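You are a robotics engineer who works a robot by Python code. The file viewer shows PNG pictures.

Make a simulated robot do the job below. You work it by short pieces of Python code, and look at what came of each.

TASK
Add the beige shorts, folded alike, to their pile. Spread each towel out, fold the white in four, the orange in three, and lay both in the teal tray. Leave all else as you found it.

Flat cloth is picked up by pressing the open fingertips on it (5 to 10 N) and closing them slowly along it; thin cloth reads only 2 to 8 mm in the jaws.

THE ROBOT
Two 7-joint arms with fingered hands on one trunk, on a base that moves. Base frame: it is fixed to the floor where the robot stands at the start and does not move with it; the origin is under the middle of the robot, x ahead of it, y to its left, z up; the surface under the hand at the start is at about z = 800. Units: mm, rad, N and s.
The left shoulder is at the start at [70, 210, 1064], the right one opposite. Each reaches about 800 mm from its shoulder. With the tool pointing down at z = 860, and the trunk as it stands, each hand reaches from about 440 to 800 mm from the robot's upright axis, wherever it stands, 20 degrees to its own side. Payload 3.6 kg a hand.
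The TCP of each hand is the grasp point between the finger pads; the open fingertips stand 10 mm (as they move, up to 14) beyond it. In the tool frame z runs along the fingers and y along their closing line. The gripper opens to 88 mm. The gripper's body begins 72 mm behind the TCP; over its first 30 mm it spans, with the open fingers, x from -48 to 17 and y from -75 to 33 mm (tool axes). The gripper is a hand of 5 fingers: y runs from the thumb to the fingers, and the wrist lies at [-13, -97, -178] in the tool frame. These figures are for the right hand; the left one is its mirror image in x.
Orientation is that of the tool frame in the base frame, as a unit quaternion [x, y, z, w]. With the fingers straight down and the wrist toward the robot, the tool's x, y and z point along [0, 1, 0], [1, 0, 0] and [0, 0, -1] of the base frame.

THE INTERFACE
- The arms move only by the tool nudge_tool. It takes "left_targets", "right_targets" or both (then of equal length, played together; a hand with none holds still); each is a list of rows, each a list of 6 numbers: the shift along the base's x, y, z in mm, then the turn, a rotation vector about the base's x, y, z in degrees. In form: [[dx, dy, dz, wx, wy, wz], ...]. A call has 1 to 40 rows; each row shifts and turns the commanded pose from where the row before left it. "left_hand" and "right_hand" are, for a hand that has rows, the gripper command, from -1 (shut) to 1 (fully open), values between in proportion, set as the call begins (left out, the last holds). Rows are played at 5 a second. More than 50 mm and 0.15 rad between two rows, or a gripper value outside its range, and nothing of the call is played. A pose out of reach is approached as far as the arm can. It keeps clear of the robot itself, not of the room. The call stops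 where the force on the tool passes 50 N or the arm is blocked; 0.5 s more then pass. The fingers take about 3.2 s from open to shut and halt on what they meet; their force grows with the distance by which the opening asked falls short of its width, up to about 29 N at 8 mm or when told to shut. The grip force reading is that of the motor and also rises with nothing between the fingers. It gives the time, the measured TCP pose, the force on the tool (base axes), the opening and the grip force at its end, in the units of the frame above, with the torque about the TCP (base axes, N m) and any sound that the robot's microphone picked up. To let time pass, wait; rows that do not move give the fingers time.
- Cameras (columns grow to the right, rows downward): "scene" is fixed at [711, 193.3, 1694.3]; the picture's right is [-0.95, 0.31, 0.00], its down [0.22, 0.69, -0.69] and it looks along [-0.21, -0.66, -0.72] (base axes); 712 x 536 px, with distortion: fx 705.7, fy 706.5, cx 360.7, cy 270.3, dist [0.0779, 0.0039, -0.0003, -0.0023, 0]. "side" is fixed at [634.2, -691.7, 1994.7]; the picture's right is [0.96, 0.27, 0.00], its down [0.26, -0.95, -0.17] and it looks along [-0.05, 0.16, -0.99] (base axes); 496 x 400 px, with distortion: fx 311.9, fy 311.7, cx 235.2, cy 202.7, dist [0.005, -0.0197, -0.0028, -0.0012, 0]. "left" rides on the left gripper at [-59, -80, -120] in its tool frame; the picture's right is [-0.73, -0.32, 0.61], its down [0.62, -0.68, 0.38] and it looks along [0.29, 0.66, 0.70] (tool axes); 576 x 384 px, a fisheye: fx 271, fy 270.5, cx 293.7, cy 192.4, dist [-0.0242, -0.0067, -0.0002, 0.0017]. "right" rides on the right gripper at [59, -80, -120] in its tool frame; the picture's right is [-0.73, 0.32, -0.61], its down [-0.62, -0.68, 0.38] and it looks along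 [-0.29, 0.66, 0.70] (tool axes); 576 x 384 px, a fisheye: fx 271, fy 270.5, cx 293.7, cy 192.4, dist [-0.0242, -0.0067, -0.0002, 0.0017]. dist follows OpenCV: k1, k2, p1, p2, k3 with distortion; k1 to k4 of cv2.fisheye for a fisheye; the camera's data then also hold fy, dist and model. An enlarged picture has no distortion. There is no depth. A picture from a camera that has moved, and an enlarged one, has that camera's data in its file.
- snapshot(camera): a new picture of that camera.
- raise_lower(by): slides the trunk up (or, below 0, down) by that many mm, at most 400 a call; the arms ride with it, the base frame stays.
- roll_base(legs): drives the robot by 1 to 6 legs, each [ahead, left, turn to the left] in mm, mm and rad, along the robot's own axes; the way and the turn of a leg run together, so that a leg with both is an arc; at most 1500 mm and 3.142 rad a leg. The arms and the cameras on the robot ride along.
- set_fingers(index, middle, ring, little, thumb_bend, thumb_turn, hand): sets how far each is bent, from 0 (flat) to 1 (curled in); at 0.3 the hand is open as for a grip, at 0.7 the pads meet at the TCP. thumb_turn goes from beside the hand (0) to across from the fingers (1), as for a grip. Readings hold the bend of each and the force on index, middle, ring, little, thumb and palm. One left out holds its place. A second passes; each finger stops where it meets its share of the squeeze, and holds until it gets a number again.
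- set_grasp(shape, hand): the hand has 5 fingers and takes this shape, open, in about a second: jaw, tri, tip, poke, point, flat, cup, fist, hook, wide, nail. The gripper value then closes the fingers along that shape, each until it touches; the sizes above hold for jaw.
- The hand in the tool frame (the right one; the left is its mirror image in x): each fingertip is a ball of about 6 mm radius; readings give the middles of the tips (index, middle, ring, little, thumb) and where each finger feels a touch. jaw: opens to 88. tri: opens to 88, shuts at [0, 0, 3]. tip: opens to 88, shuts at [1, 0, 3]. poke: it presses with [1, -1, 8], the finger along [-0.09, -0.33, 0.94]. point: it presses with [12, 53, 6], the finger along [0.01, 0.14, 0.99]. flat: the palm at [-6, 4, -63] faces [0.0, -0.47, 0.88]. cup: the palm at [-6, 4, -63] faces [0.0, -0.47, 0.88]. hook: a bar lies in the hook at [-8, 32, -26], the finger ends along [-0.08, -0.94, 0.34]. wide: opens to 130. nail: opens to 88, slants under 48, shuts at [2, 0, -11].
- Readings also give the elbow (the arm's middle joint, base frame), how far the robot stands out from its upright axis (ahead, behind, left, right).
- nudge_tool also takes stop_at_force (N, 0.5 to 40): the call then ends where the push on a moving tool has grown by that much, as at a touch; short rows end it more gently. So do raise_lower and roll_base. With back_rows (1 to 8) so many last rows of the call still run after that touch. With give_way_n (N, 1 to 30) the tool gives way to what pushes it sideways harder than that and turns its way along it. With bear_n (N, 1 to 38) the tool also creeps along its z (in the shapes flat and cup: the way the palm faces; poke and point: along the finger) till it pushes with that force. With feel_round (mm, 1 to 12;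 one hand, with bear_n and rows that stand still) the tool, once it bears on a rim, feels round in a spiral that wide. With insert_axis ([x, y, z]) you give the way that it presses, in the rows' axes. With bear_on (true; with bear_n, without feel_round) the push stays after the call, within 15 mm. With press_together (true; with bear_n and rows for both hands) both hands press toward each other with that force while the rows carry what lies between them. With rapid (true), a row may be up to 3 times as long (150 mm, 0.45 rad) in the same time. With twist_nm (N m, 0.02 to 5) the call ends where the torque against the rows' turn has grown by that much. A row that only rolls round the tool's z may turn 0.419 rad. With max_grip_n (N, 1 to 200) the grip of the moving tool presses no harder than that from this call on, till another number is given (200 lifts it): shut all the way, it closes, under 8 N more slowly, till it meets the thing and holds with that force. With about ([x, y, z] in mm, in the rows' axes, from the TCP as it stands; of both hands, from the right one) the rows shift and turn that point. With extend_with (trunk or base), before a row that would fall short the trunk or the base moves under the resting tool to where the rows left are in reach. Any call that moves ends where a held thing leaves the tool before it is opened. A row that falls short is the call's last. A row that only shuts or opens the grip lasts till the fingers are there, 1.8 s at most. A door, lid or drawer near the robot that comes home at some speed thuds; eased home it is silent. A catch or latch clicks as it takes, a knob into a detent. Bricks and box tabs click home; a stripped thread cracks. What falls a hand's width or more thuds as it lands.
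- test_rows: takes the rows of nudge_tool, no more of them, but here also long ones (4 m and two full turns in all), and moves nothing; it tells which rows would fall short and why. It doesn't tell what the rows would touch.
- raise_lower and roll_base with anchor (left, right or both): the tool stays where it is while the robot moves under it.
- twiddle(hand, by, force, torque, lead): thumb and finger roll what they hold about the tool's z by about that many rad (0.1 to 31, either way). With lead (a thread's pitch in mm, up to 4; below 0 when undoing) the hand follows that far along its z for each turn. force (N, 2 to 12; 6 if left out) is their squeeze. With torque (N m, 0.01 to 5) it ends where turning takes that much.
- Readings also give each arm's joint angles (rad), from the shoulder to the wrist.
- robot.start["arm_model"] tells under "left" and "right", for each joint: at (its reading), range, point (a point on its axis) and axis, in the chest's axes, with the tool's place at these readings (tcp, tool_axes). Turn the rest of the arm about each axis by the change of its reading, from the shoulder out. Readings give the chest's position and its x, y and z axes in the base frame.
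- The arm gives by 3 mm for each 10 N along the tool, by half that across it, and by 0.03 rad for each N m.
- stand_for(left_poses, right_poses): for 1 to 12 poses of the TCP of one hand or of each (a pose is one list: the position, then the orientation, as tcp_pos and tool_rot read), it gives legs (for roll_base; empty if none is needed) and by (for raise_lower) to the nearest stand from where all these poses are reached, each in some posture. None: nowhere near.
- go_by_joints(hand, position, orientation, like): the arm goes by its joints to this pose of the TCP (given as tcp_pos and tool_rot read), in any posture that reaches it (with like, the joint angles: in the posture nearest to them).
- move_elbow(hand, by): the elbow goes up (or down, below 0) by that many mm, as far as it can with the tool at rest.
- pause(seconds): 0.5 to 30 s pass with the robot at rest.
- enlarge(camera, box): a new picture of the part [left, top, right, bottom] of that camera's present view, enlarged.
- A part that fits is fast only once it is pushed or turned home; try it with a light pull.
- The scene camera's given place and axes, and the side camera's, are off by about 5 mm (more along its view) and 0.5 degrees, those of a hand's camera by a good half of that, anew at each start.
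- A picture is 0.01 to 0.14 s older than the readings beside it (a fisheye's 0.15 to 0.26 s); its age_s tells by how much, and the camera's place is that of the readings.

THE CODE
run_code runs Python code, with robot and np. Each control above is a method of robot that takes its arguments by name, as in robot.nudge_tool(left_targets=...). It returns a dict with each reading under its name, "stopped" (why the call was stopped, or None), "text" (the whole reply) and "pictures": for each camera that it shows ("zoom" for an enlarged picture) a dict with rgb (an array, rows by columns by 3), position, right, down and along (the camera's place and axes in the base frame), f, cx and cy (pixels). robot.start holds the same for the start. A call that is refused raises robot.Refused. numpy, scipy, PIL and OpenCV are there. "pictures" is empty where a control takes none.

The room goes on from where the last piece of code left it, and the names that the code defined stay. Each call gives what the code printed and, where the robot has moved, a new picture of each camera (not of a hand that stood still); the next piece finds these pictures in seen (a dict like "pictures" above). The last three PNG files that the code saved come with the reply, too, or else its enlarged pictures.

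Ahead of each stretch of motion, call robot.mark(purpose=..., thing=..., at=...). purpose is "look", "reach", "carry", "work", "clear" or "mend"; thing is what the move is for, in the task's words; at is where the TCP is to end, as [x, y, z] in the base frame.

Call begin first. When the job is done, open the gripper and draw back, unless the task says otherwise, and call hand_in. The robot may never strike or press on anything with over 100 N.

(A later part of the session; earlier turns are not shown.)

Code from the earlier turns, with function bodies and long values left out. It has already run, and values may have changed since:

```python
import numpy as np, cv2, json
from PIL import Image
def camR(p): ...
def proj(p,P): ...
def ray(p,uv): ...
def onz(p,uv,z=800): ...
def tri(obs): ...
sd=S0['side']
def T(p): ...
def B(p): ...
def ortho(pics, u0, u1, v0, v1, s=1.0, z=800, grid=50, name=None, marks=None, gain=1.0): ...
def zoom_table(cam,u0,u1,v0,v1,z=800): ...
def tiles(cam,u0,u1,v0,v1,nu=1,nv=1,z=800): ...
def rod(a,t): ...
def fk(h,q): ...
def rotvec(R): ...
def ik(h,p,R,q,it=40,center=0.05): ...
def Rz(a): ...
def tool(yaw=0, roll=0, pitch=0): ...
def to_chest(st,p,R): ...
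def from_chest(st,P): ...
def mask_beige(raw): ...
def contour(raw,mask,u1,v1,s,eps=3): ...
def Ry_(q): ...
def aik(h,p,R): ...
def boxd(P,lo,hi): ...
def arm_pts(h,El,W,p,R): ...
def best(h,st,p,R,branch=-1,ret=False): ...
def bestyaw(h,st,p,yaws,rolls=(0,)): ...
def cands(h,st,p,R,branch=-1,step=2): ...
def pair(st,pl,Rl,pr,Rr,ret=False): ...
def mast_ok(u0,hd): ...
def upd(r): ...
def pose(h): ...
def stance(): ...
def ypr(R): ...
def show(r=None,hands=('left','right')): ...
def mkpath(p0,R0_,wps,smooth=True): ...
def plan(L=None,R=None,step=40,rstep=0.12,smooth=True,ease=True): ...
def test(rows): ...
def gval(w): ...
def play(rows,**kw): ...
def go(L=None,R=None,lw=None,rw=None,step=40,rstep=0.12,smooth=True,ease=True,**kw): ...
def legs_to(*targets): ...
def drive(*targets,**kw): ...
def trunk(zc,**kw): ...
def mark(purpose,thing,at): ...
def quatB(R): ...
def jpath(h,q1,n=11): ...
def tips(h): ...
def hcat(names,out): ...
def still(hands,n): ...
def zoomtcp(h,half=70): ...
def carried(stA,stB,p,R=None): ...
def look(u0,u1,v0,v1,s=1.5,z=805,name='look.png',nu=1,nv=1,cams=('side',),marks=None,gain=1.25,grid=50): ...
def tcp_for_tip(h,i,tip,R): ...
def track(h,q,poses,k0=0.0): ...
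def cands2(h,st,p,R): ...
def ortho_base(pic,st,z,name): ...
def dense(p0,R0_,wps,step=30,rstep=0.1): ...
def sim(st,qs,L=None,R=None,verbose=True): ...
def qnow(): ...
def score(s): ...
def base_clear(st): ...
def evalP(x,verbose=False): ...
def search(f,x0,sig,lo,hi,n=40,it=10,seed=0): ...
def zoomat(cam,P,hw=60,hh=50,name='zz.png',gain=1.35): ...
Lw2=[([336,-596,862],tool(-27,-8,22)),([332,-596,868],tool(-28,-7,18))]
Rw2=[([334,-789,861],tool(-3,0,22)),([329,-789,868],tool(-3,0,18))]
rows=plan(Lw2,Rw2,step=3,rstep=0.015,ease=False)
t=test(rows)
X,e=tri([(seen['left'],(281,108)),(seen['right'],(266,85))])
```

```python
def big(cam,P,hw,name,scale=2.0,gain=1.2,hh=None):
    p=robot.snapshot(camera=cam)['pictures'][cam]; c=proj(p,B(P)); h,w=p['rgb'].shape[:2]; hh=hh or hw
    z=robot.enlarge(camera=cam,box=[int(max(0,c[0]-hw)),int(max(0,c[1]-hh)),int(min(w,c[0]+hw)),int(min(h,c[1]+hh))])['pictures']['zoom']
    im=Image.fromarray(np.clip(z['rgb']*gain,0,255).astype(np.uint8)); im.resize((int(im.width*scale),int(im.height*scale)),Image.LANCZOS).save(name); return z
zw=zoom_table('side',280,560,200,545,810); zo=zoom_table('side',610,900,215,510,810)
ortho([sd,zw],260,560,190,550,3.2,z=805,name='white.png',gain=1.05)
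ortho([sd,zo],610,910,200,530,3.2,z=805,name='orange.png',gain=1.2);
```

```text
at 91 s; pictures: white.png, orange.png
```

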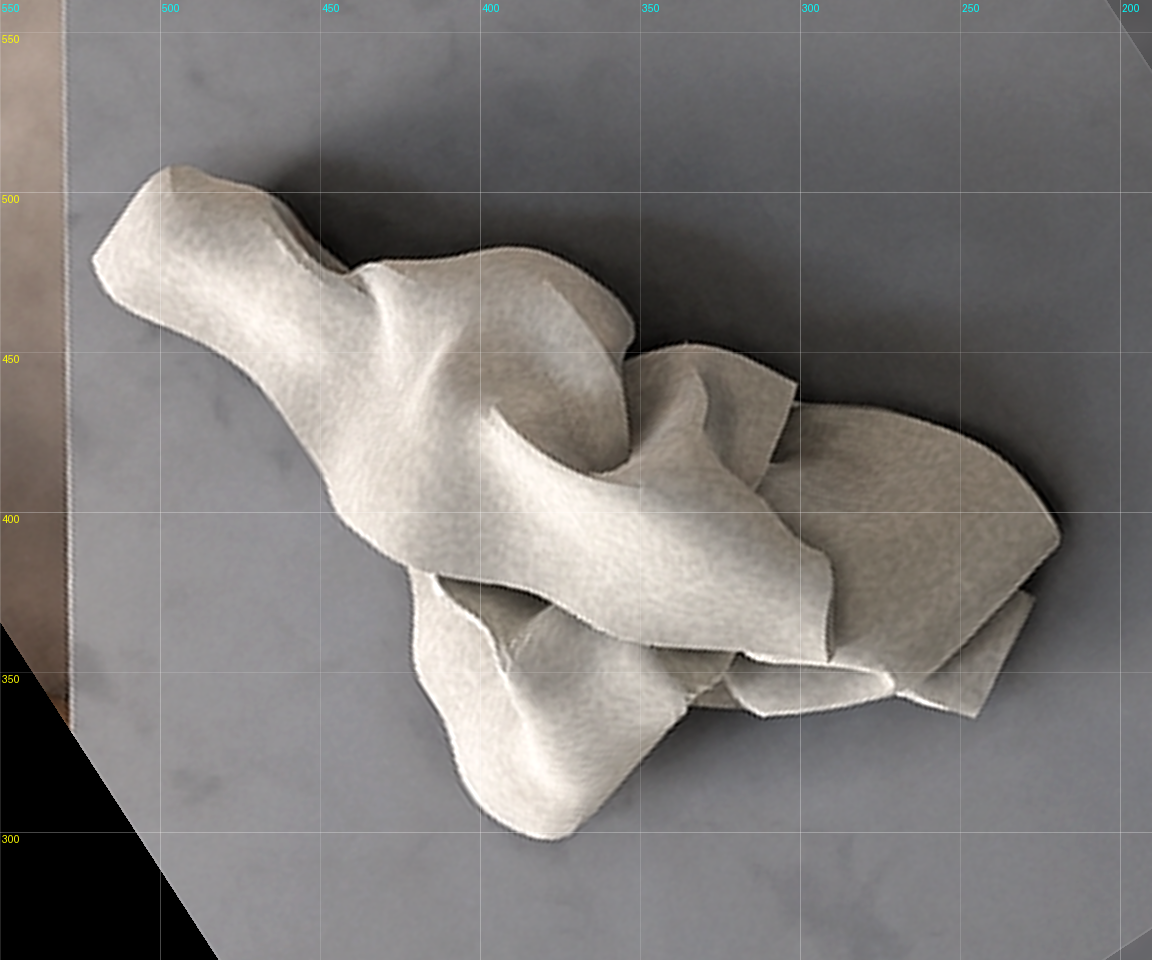

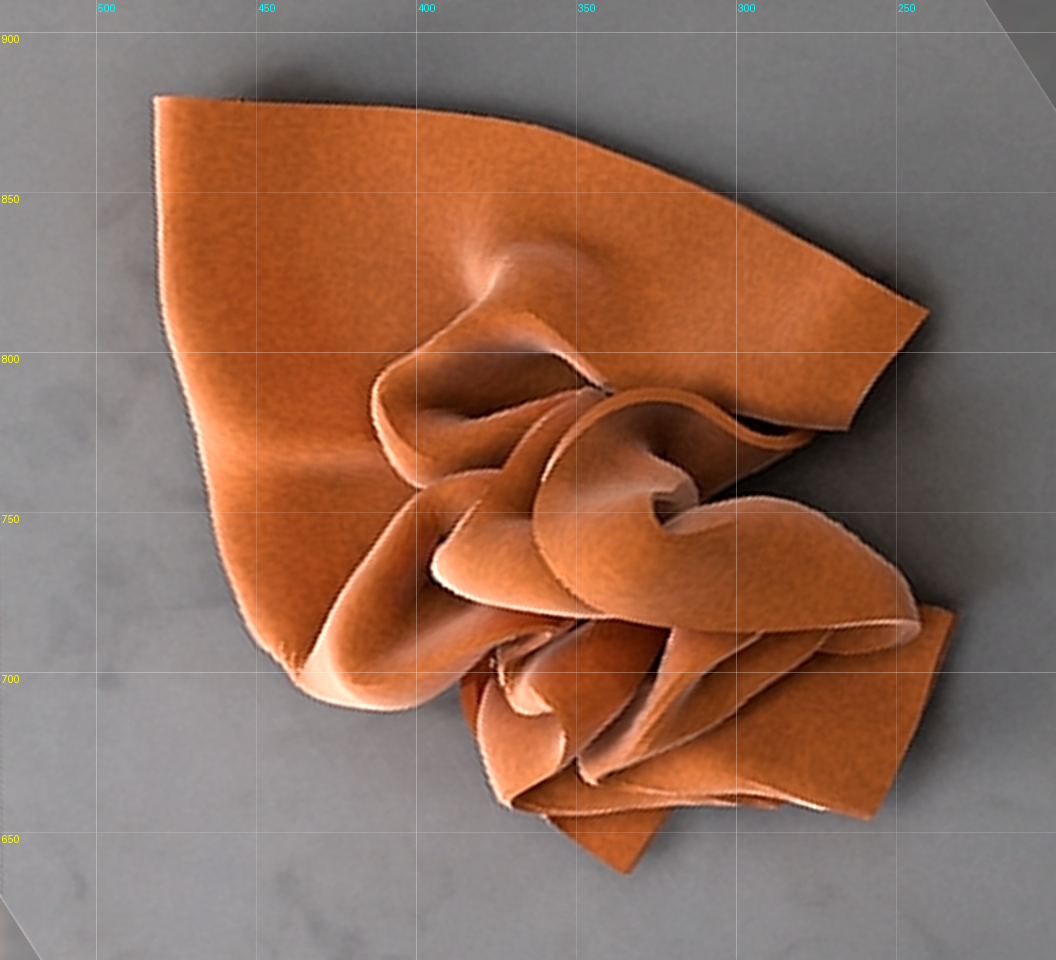

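```python
RR=tool(-3,0,-10)
p1=tcp_for_tip('right',2,[533,-708,858],RR); p2=tcp_for_tip('right',1,[533,-762,853],RR); print(p1,p2)
Lw=[([365,-560,915],tool(-25,-4,14)),([450,-400,960],tool(-15,0,10)),([470,-330,975],tool(-10,0,10))]
Rw=[([380,-765,900],tool(-3,0,10)),(p1+[-15,0,25],tool(-3,0,-6)),(p1,RR)]
s=sim(stance(),qnow(),Lw+[Lw[-1]]*2,Rw+[(p2,RR),([480,-600,980],tool(5,0,10))]); t=test(plan(Lw,Rw,step=30))
if 'fall short' not in t and s['right']['vmin']>-850 and s['gap']>15:
    mark('work','beige shorts',p2)
    r=go(Lw,Rw,step=30); show()
    r=go(R=[(p2,RR),(p2+[0,-8,30],RR)],step=12); show(hands=('right',))
    look(250,650,-920,-500,1.5,z=840,cams=('side','scene'))
    zoomat('scene',[440,-680,850],100,80,'cd.png');
```

```text
[ 485.36 -681.97  867.24] [ 484.94 -750.37  866.44]
   left {'err': 0.0, 'mg': 0.11, 'j': 6, 'q4min': 1.41, 'chest': 110, 'vmin': -497, 'vmax': -16, 'zmin': 1010, 'el': [264.0, -16.0, 1158.0], 'q': [0.58, 0.69, -1.28, 2.06, -0.04, -1.28, 1.3]}
   right {'err': 0.0, 'mg': 0.46, 'j': 6, 'q4min': 1.38, 'chest': 156, 'vmin': -871, 'vmax': -624, 'zmin': 1014, 'el': [143.0, -822.0, 1175.0], 'q': [0.39, 0.87, -0.93, 2.01, 0.17, -0.95, 0.97]}
   gap 89
13 rows: every row is in reach
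at 93 s; pictures: scene, side
```

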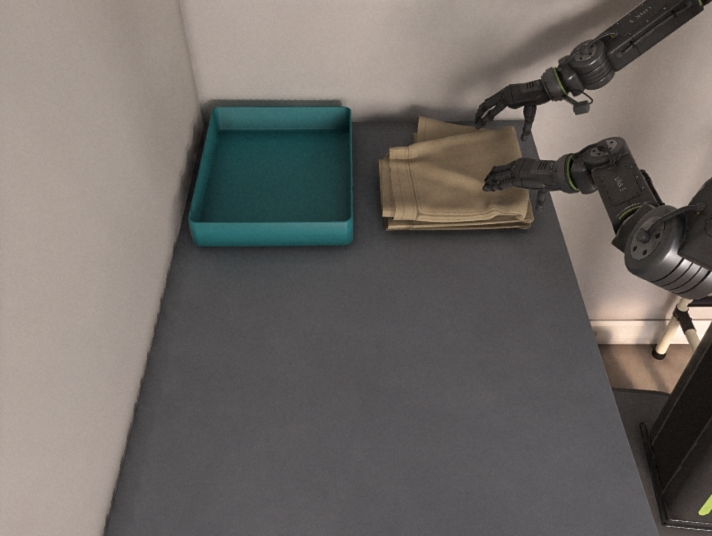

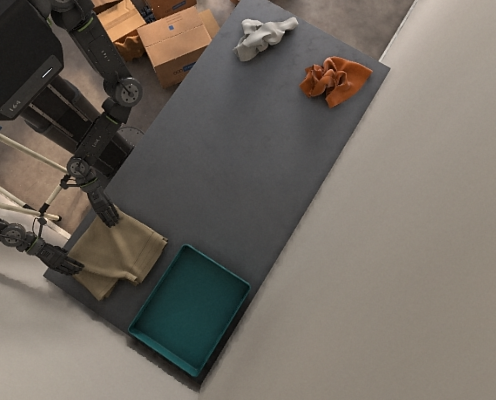

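```python
mark('reach','beige shorts',p1)
r=upd(robot.move_elbow(hand='right',by=-70)); show(hands=('right',))
s=sim(stance(),qnow(),Lw+[Lw[-1]]*2,Rw+[(p2,RR),([480,-600,980],tool(5,0,10))]); t=test(plan(Lw,Rw,step=30))
if 'fall short' not in t and s['right']['vmin']>-835 and s['gap']>15:
    r=go(Lw,Rw,step=30); show()
    mark('work','beige shorts',p2)
    r=go(R=[(p2,RR),(p2+[0,-8,30],RR)],step=12); show(hands=('right',))
    look(250,650,-920,-500,1.5,z=840,cams=('side','scene'))
    zoomat('scene',[440,-680,850],100,80,'cd.png');
```

```text
stopped: None | t 95.5 | stance [  16.12 -380.49   -5.17 1367.4 ]
  right p [ 327.5 -789.   865.1] ypr [-3. -0. 17.] F [-0.2  1.3  0.2] w 80.2 gf 0.1 ff [0.0, 0.1, 0.0, 0.1, 0.1, 0.1] 
      q [-0.613, 0.48, 0.197, 1.761, 0.906, -0.291, -0.431] el [ -76. -729. 1131.]
   left {'err': 0.0, 'mg': 0.11, 'j': 6, 'q4min': 1.41, 'chest': 110, 'vmin': -497, 'vmax': -16, 'zmin': 1010, 'el': [264.0, -16.0, 1158.0], 'q': [0.58, 0.69, -1.28, 2.06, -0.04, -1.28, 1.3]}
   right {'err': 0.0, 'mg': 0.25, 'j': 6, 'q4min': 1.38, 'chest': 126, 'vmin': -789, 'vmax': -624, 'zmin': 1014, 'el': [73.0, -644.0, 1064.0], 'q': [-0.06, 0.17, -0.11, 2.01, 0.17, -1.11, 0.0]}
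   gap 89
13 rows: every row is in reach
stopped: None | t 99.6 | stance [  16.12 -380.49   -5.17 1367.2 ]
  left p [ 470.8 -329.4  975.2] ypr [-10.   0.  10.] F [ 0.2  0.2 -0.2] w 86.0 gf 0.0 ff [0.0, 0.0, 0.0, 0.1, 0.1, 0.0] 
      q [0.613, 0.709, -1.332, 2.077, -0.037, -1.286, 1.339] el [ 274.  -13. 1166.]
  right p [ 485.8 -682.1  868.1] ypr [ -3.  -0. -10.] F [ 0.4 -0.6 -0.2] w 80.2 gf 0.0 ff [0.1, 0.1, 0.1, 0.1, 0.1, 0.1] 
      q [0.117, 0.218, -0.045, 1.517, 0.225, -1.145, -0.012] el [ 126. -666. 1073.]
stopped: None | t 102.1 | stance [  16.12 -380.49   -5.17 1367.2 ]
  right p [ 485.  -758.5  895.5] ypr [ -3.   0. -10.] F [-0.  -0.6 -0.4] w 80.2 gf 0.1 ff [0.1, 0.0, 0.0, 0.0, 0.0, 0.0] 
      q [0.157, 0.361, 0.042, 1.487, 0.41, -1.197, -0.12] el [ 132. -711. 1089.]
at 103 s; pictures: scene, right, left, side, look.png, cd.png
```

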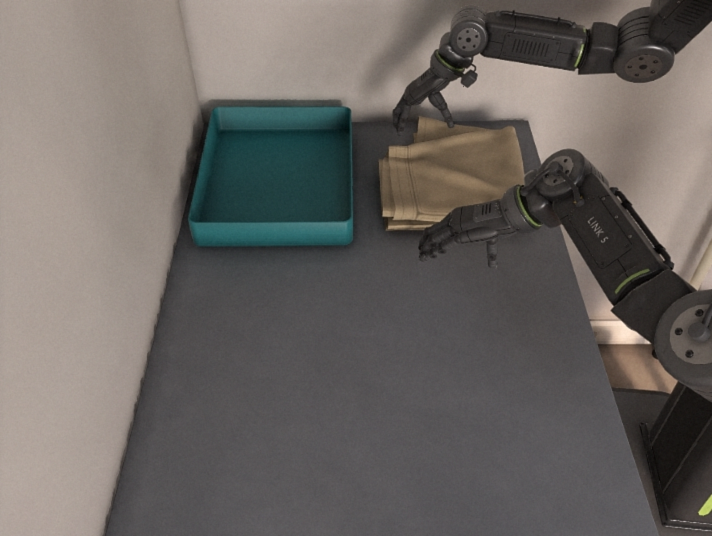

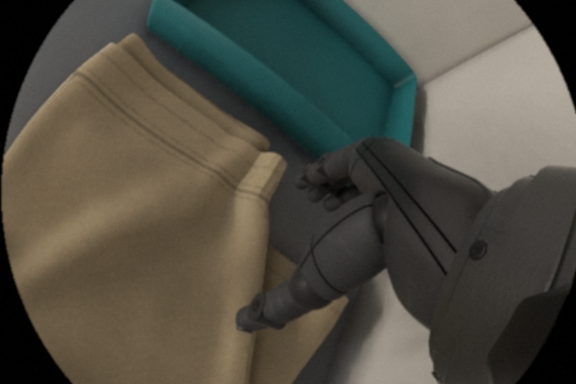

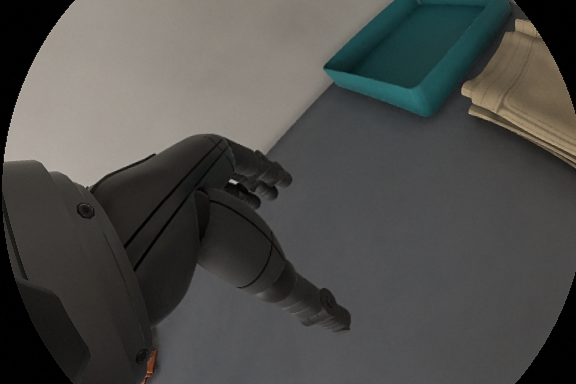

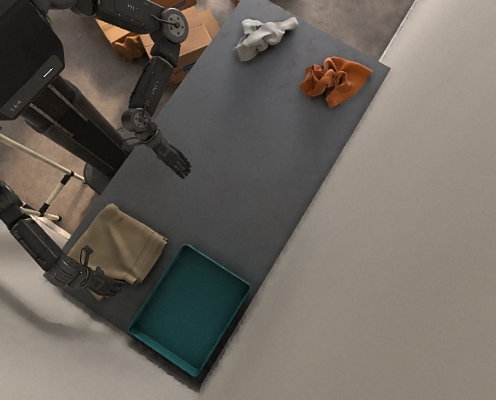

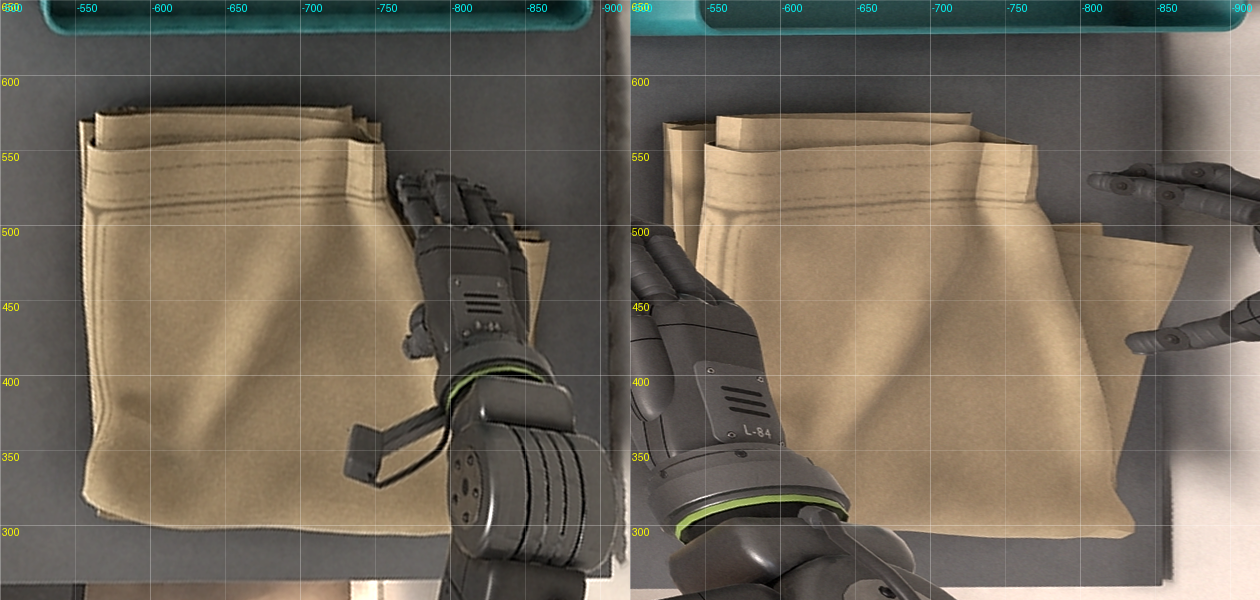

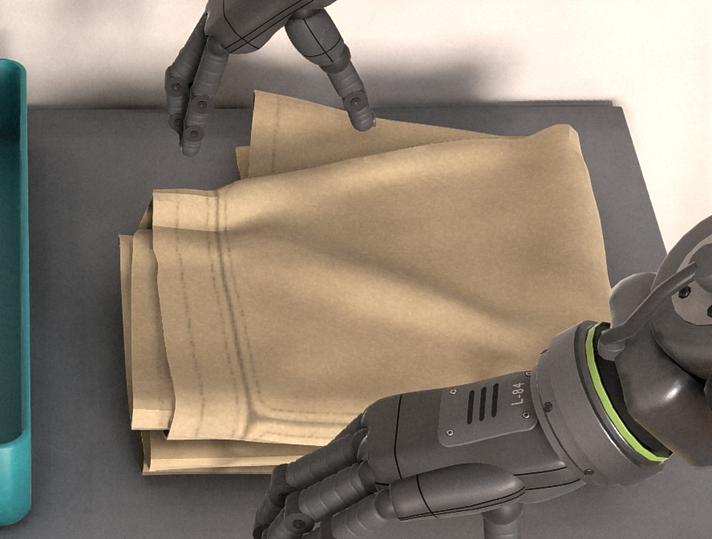

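```python
stO=(205,185,5,1270)
A=np.array([848,457,811.]); Bc=np.array([800,268,811.])
print(base_clear(stO))
stA=stance()
# hands arrive short of the orange towel, above the white one
pl=carried(stO,stA,[700,420,985.]); pr=carried(stO,stA,[690,130,985.]); print(pl,pr)
Lw=[(pl,tool(-12,0,15))]; Rw=[(pr,tool(-2,0,15))]
s=sim(stA,qnow(),Lw,Rw); q={h:s[h]['q'] for h in ('left','right')}
s2=sim(stO,q,[(A,tool(-5)),([760,440,1000],tool(-5,0,25)),([720,330,1280],tool(-8,0,70))],[(Bc,tool(-15)),([740,235,1000],tool(-5,0,25)),([720,125,1280],tool(5,0,70))])
t=test(plan(Lw,Rw))
```

```text
50.132171727889386
[ 544.85 -236.63 1082.2 ] [ 483.78 -520.3  1082.2 ]
   left {'err': 0.0, 'mg': 0.15, 'j': 6, 'q4min': 2.1, 'chest': 113, 'vmin': -281, 'vmax': 58, 'zmin': 1147, 'el': [266.0, 58.0, 1248.0], 'q': [0.81, 1.02, -1.17, 2.14, 0.3, -1.06, 1.16]}
   right {'err': 0.0, 'mg': 0.02, 'j': 6, 'q4min': 1.64, 'chest': 62, 'vmin': -737, 'vmax': -528, 'zmin': 1063, 'el': [112.0, -594.0, 1063.0], 'q': [0.06, 0.02, -0.34, 2.22, -0.2, -1.4, 0.25]}
   gap 142
   left {'err': 0.0, 'mg': 0.11, 'j': 4, 'q4min': 0.76, 'chest': 104, 'vmin': 370, 'vmax': 662, 'zmin': 989, 'el': [426.0, 626.0, 1146.0], 'q': [0.92, 0.82, -0.95, 2.4, -0.37, -1.1, 1.28]}
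   right {'err': 0.0, 'mg': 0.01, 'j': 2, 'q4min': 0.71, 'chest': 36, 'vmin': -18, 'vmax': 281, 'zmin': 968, 'el': [430.0, -18.0, 996.0], 'q': [0.38, 0.08, -0.44, 2.45, -0.5, -1.04, 0.4]}
   gap 15
9 rows: every row is in reach
at 105 s; pictures: scene, side
```

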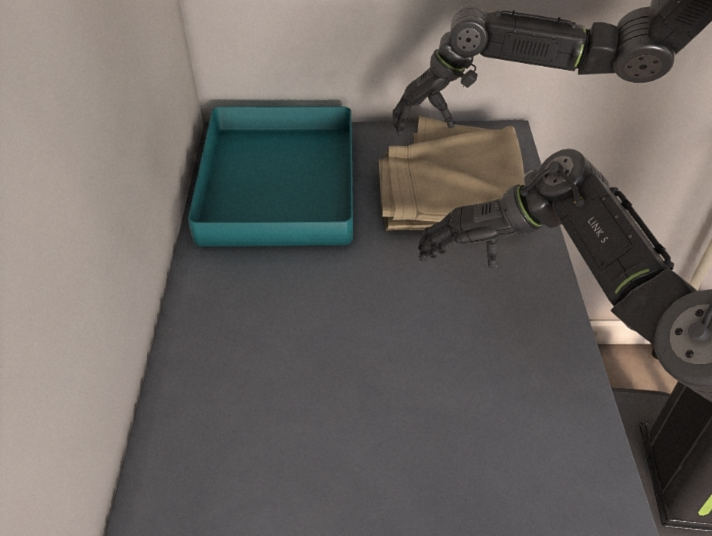

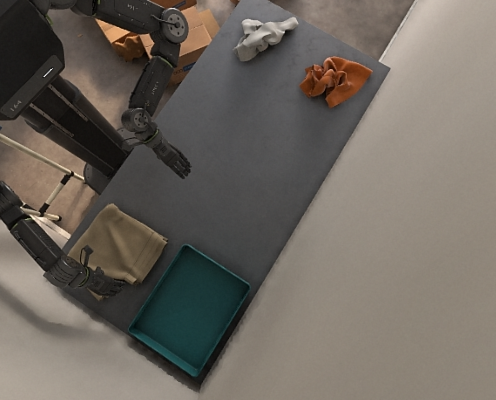

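```python
stO=(220,185,12,1260); print(base_clear(stO))
stA=stance()
pl=carried(stO,stA,[705,440,960.]); pr=carried(stO,stA,[700,170,960.]); print(pl,pr)
Lw=[(pl,tool(-22,0,18))]; Rw=[(pr,tool(5,0,18))]
s=sim(stA,qnow(),Lw,Rw); q={h:s[h]['q'] for h in ('left','right')}
s2=sim(stO,q,[([846,452,811],tool(-15)),([780,430,1000],tool(-15,0,25)),([760,360,1270],tool(-15,0,65))],[([815,284,811],tool(40)),([770,240,1000],tool(40,0,25)),([760,170,1270],tool(35,0,65))])
t=test(plan(Lw,Rw))
if 'fall short' not in t:
    mark('reach','orange towel',[846,452,811])
    r=go(Lw,Rw); r=drive((130,-120,5),stO[:3]); r=trunk(stO[3]); show()
```

```text
38.009757373972576
[ 554.79 -280.07 1067.2 ] [ 470.29 -536.56 1067.2 ]
   left {'err': 0.0, 'mg': 0.17, 'j': 6, 'q4min': 2.05, 'chest': 115, 'vmin': -283, 'vmax': 40, 'zmin': 1144, 'el': [280.0, 40.0, 1237.0], 'q': [0.83, 0.94, -1.24, 2.05, 0.26, -0.9, 1.08]}
   right {'err': 0.0, 'mg': 0.17, 'j': 6, 'q4min': 1.64, 'chest': 67, 'vmin': -741, 'vmax': -562, 'zmin': 1061, 'el': [77.0, -616.0, 1061.0], 'q': [-0.05, 0.09, -0.26, 2.26, -0.03, -1.24, 0.12]}
   gap 159
   left {'err': 0.0, 'mg': 0.32, 'j': 4, 'q4min': 0.64, 'chest': 148, 'vmin': 425, 'vmax': 662, 'zmin': 989, 'el': [406.0, 644.0, 1150.0], 'q': [1.02, 0.78, -0.94, 2.19, -0.09, -0.76, 1.21]}
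   right {'err': 0.0, 'mg': 0.13, 'j': 4, 'q4min': 1.07, 'chest': 82, 'vmin': -33, 'vmax': 212, 'zmin': 955, 'el': [488.0, -28.0, 997.0], 'q': [0.42, 0.18, -0.05, 2.38, 0.45, -0.98, 0.03]}
   gap 93
8 rows: every row is in reach
stopped: None | t 115.5 | stance [ 222.11  188.13   12.19 1260.2 ]
  left p [704.3 445.9 960.2] ypr [-4.  0. 18.] F [-0.6  0.3  0. ] w 86.0 gf 0.1 ff [0.0, 0.1, 0.0, 0.0, 0.0, 0.1] 
      q [0.812, 0.953, -1.227, 2.08, 0.237, -0.909, 1.094] el [ 346.  670. 1130.]
  right p [701.  175.6 962. ] ypr [22.  0. 18.] F [-0.8  0.6  0.5] w 80.2 gf 0.0 ff [0.1, 0.0, 0.1, 0.1, 0.1, 0.0] 
      q [-0.009, 0.241, -0.356, 2.285, -0.024, -1.255, 0.298] el [373. -59. 960.]
at 116 s; pictures: scene, right, left, side
```

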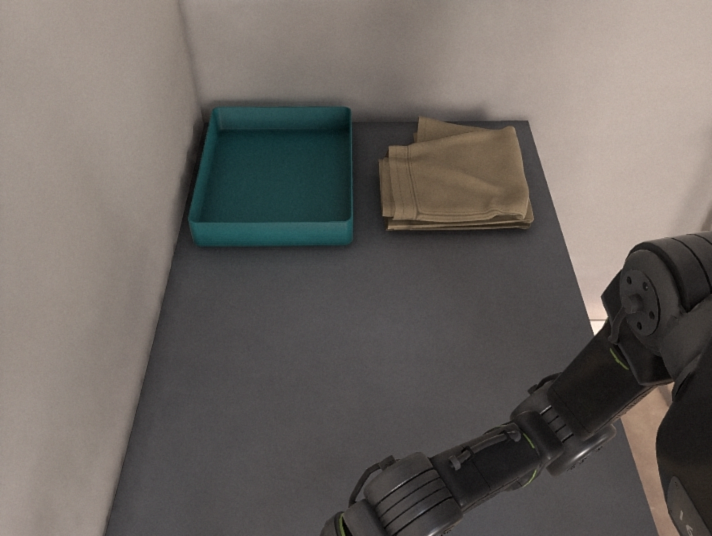

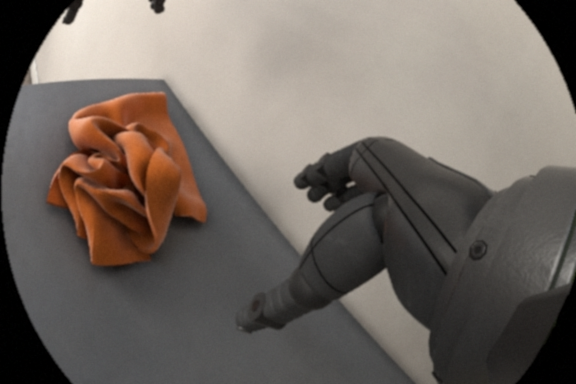

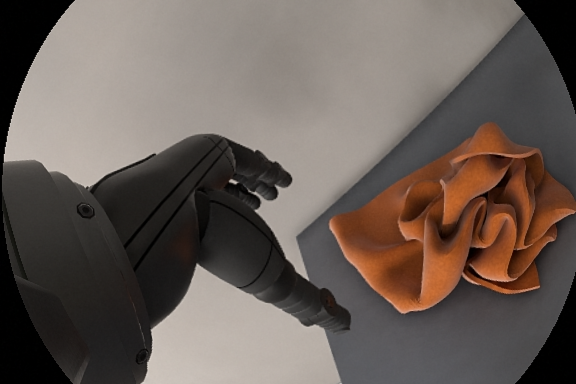

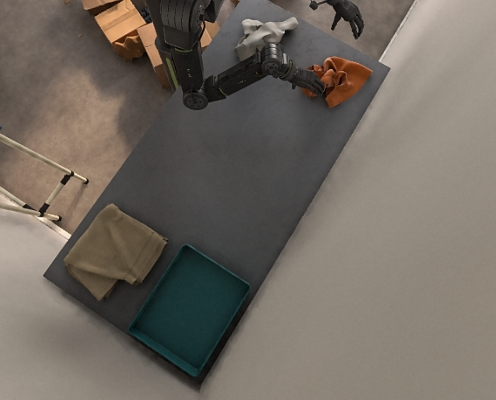

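```python
K2=dict(seen)
def zsave(cam,box,name,scale=1.8,gain=1.3):
    z=robot.enlarge(camera=cam,box=box)['pictures']['zoom']; im=Image.fromarray(np.clip(z['rgb']*gain,0,255).astype(np.uint8))
    im.resize((int(im.width*scale),int(im.height*scale)),Image.LANCZOS).save(name); z=dict(z); z['scale']=scale; return z
zl=zsave('left',[320,110,576,325],'zl.png'); zr=zsave('right',[35,80,225,280],'zr.png')
X,e=tri([(seen['left'],(331,218)),(seen['right'],(164,93)),(sd,proj(sd,B([880,481,805])))]); print('A',T(X),e)
X,e=tri([(seen['right'],(205,222)),(sd,proj(sd,B([812,240,805])))]); print('B',T(X),e)
```

```text
A [877.65 466.81 824.9 ] [2.4274375085808013, 3.524286843898102, 1.7582074500505955]
B [812.47 244.49 800.89] [1.7834965128541915, 1.7834965128541524]
at 118 s; pictures: zl.png, zr.png
```

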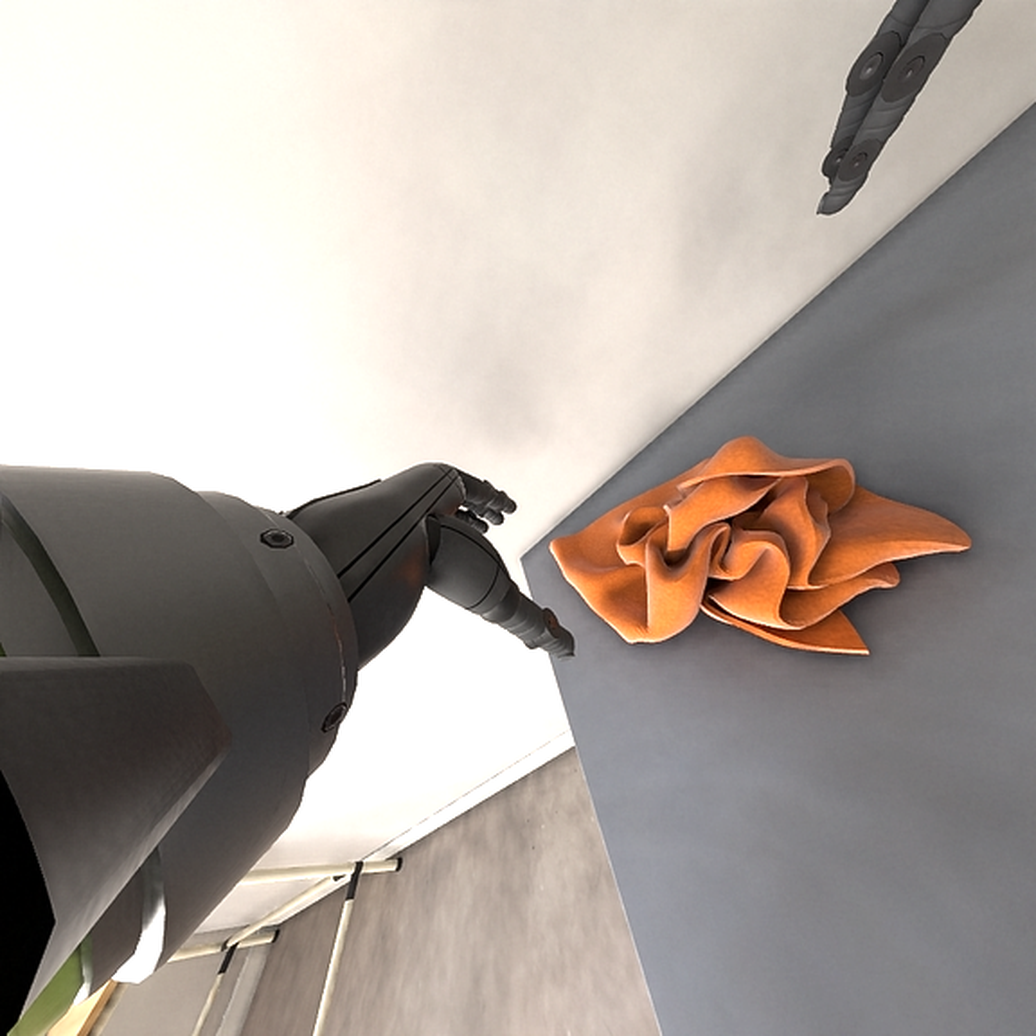

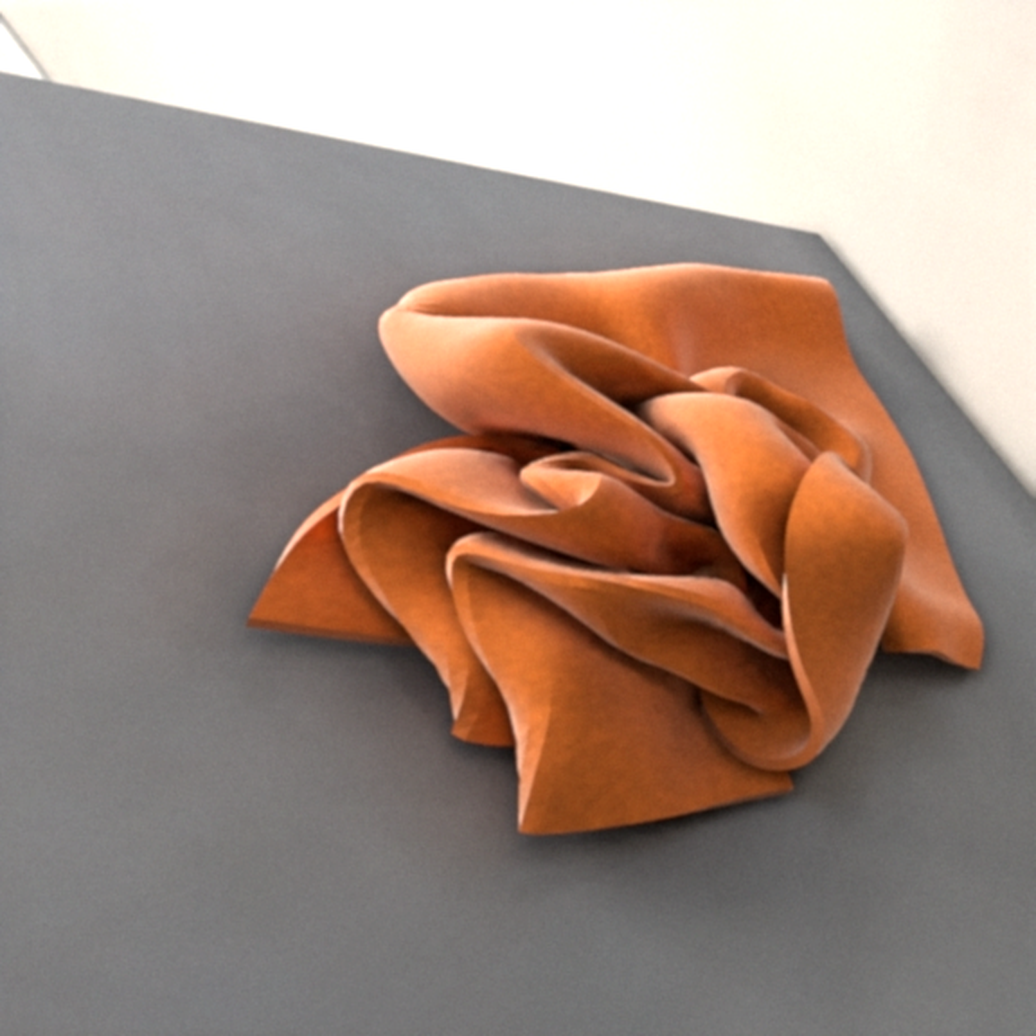

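```python
zsave('left',[320,195,400,275],'a.png',1.2,1.1); zsave('left',[350,250,440,330],'b.png',1.2,1.1); hcat(['a.png','b.png'],'ab.png')
zsave('right',[120,75,180,135],'a.png',1.2,1.1); zsave('right',[160,180,220,240],'b.png',1.2,1.1); hcat(['a.png','b.png'],'cd.png')
zsave('left',[440,115,576,300],'zl.png',2.0,1.1);
```

```text
at 123 s; pictures: ab.png, cd.png, zl.png
```

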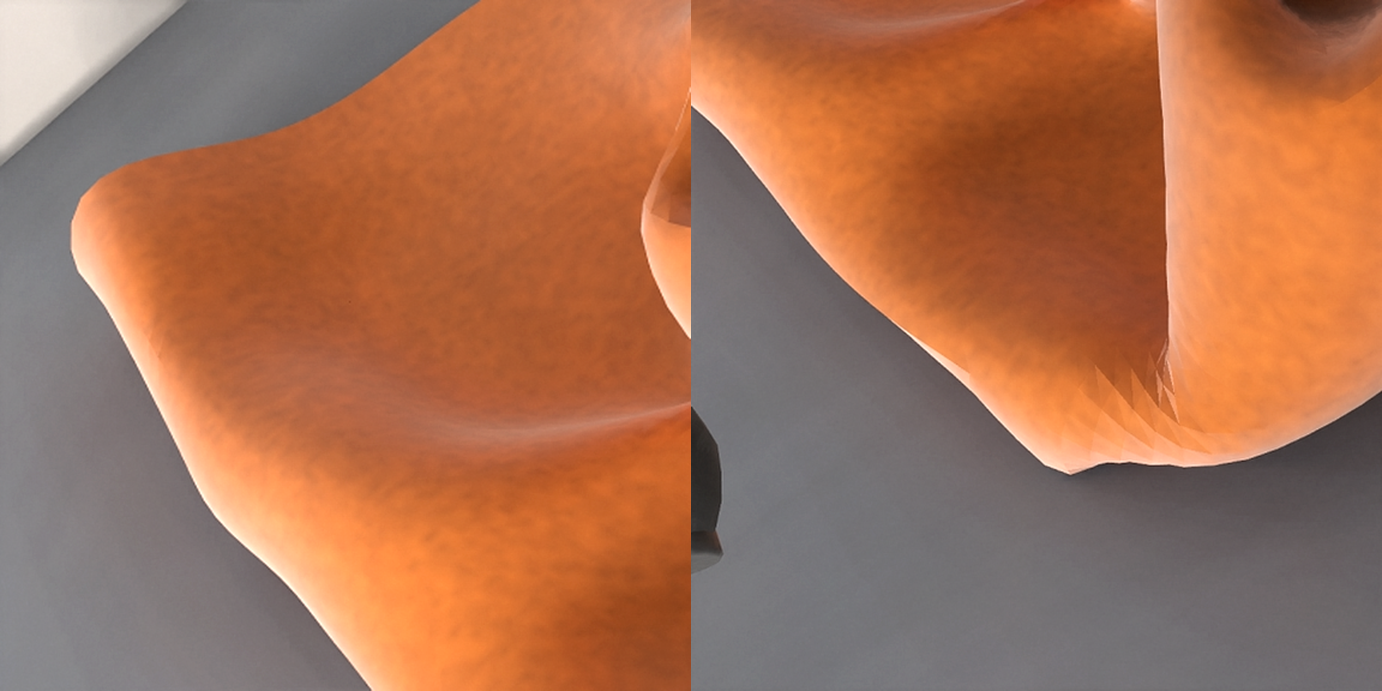

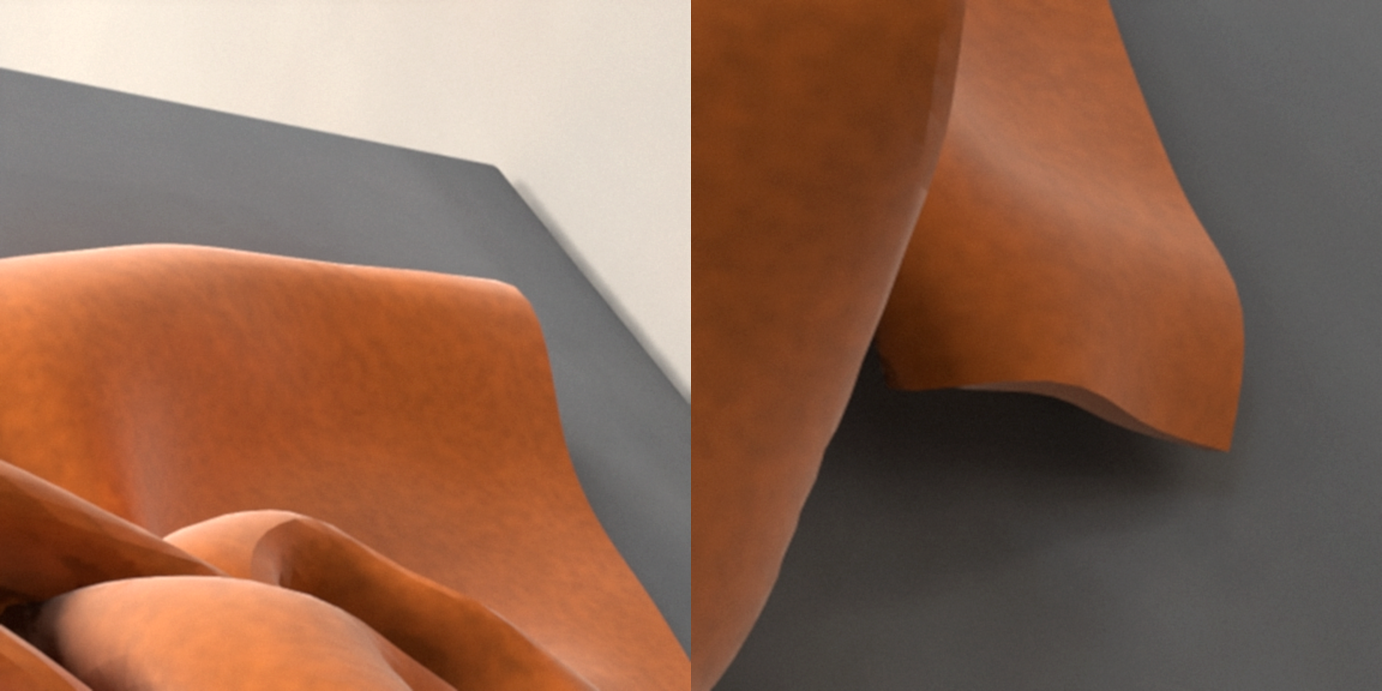

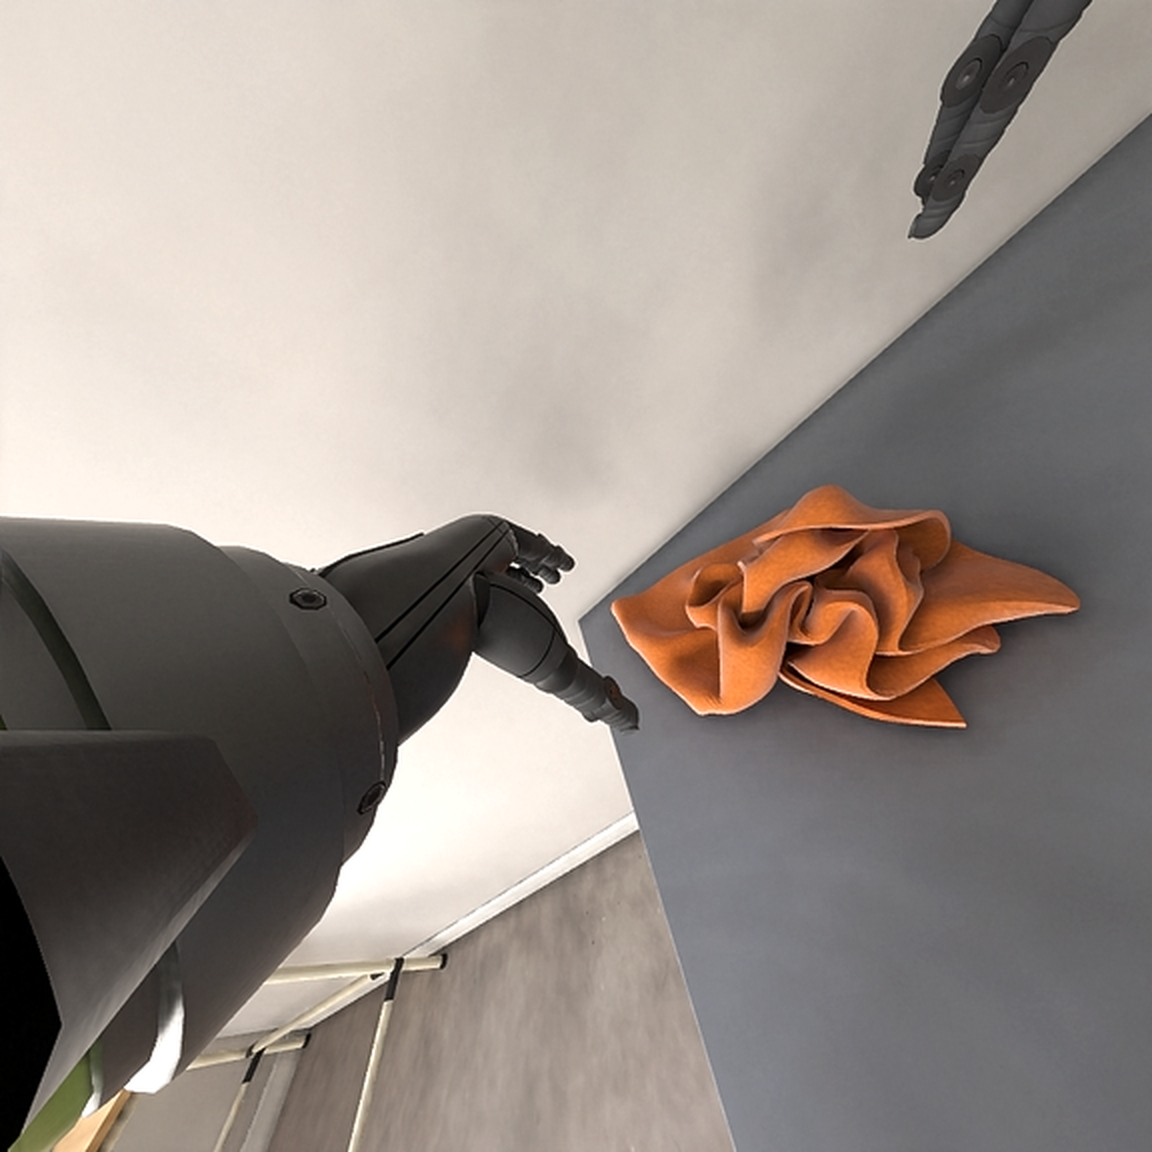

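```python
mark('reach','orange towel',[811,280,811])
Rw=[([775,235,925],tool(38,0,6)),([811,280,848],tool(47))]
s=sim(stance(),qnow(),None,Rw); rows=plan(R=Rw,step=28); t=test(rows)
if 'fall short' not in t:
    r=play(rows,right_hand=gval(40)); show(hands=('right',))
    ortho(seen['right'],740,890,200,370,4,z=808,grid=20,name='a.png',marks=tips('right'),gain=1.2); zoomtcp('right',80); hcat(['a.png','right_z.png'],'ab.png')
```

```text
right {'err': 0.0, 'mg': 0.14, 'j': 6, 'q4min': 1.22, 'chest': 77, 'vmin': -55, 'vmax': 201, 'zmin': 962, 'el': [521.0, 24.0, 1018.0], 'q': [0.58, 0.1, -0.54, 1.22, 0.46, -1.05, -0.15]}
8 rows: every row is in reach
stopped: None | t 124.9 | stance [ 222.11  188.13   12.19 1260.  ]
  right p [811.8 279.8 847.2] ypr [47.  0.  0.] F [-0.2  0.   0.6] w 40.5 gf 0.1 ff [0.1, 0.1, 0.0, 0.0, 0.0, 0.1] 
      q [0.625, 0.183, -0.693, 1.253, 0.536, -1.009, -0.04] el [ 535.    2. 1026.]
at 125 s; pictures: scene, right, side, ab.png
```

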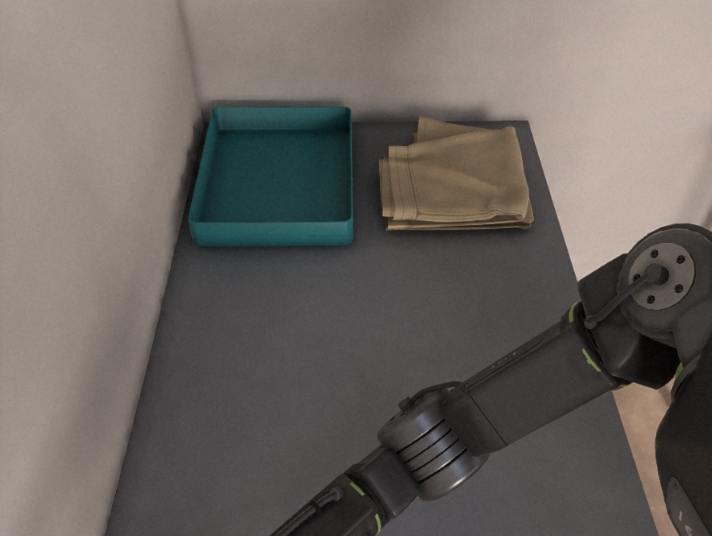

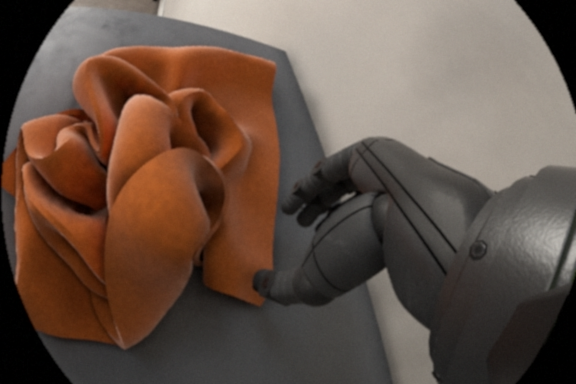

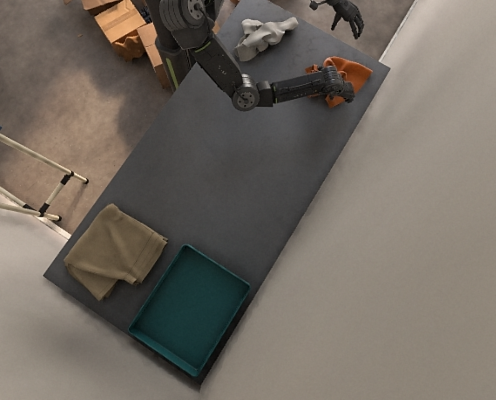

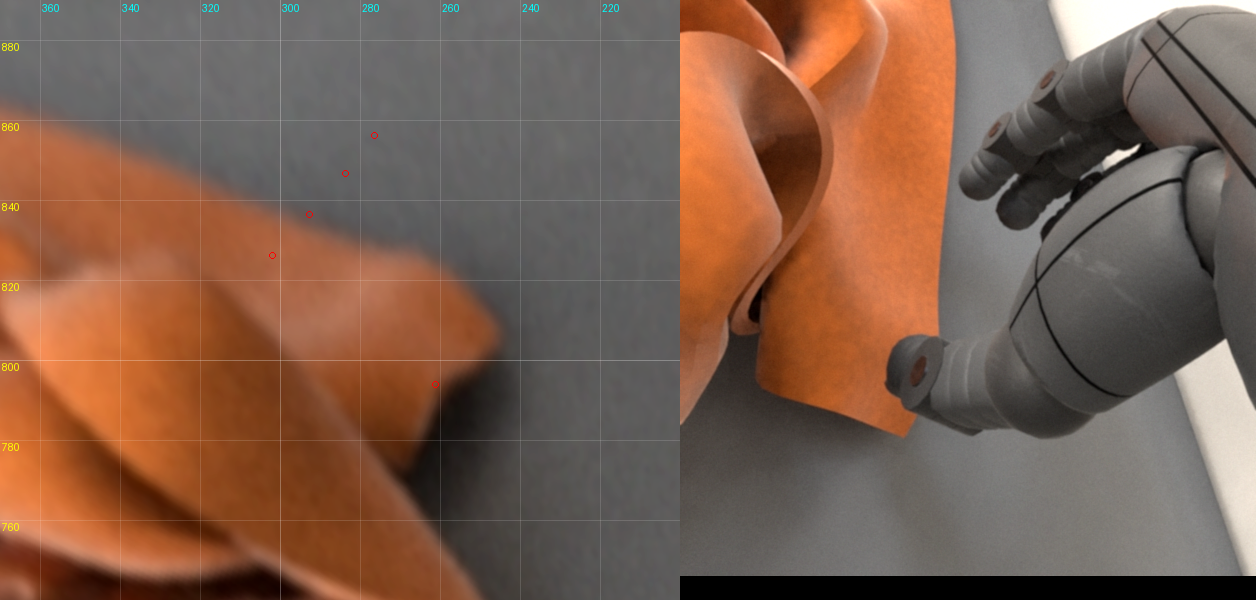

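```python
def pinch(hands,n=7,rows=10):
    r=play(still(hands,5),bear_n=n)
    r=play(still(hands,rows),bear_n=n,**{h+'_hand':-1 for h in hands}); show(hands=hands)
    for h in hands: print('   ',h,r[h+'_fingertips'])
    return r
r=go(R=[([809,281,819],None)],step=14)
pinch(('right',))
mark('work','orange towel',[800,-20,880])
r=go(R=[([812,262,850],tool(48)),([815,190,872],tool(52,0,4))],step=18); show(hands=('right',))
zoomtcp('right',110); big('side',[760,300,830],48,'b.png',1.3); hcat(['right_z.png','b.png'],'ab.png')
```

```text
stopped: None | t 131.6 | stance [ 222.11  188.13   12.19 1260.1 ]
  right p [808.3 281.4 814. ] ypr [47.  0.  0.] F [-0.1 -1.   6.9] w 0.0 gf 29.1 ff [0.0, 0.0, 0.0, 0.0, 0.0, 0.0] 
      q [0.606, 0.155, -0.705, 1.152, 0.527, -0.913, -0.073] el [ 529.   10. 1021.]
    right [[5.8, 4.7, 4.5], [-8.2, 2.6, 3.3], [-23.7, -1.2, -0.6], [-35.7, 1.2, -10.1], [0.1, -11.0, 2.2]]
stopped: None | t 133.7 | stance [ 222.11  188.13   12.19 1260.  ]
  right p [815.3 189.5 869.5] ypr [52.  0.  4.] F [-1.   0.7 -0.4] w 0.0 gf 28.9 ff [0.0, 0.1, 0.1, 0.0, 0.0, 0.1] 
      q [0.534, 0.433, -0.597, 1.463, 0.796, -1.007, -0.251] el [ 521.  -79. 1027.]
at 134 s; pictures: scene, right, side, ab.png
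```

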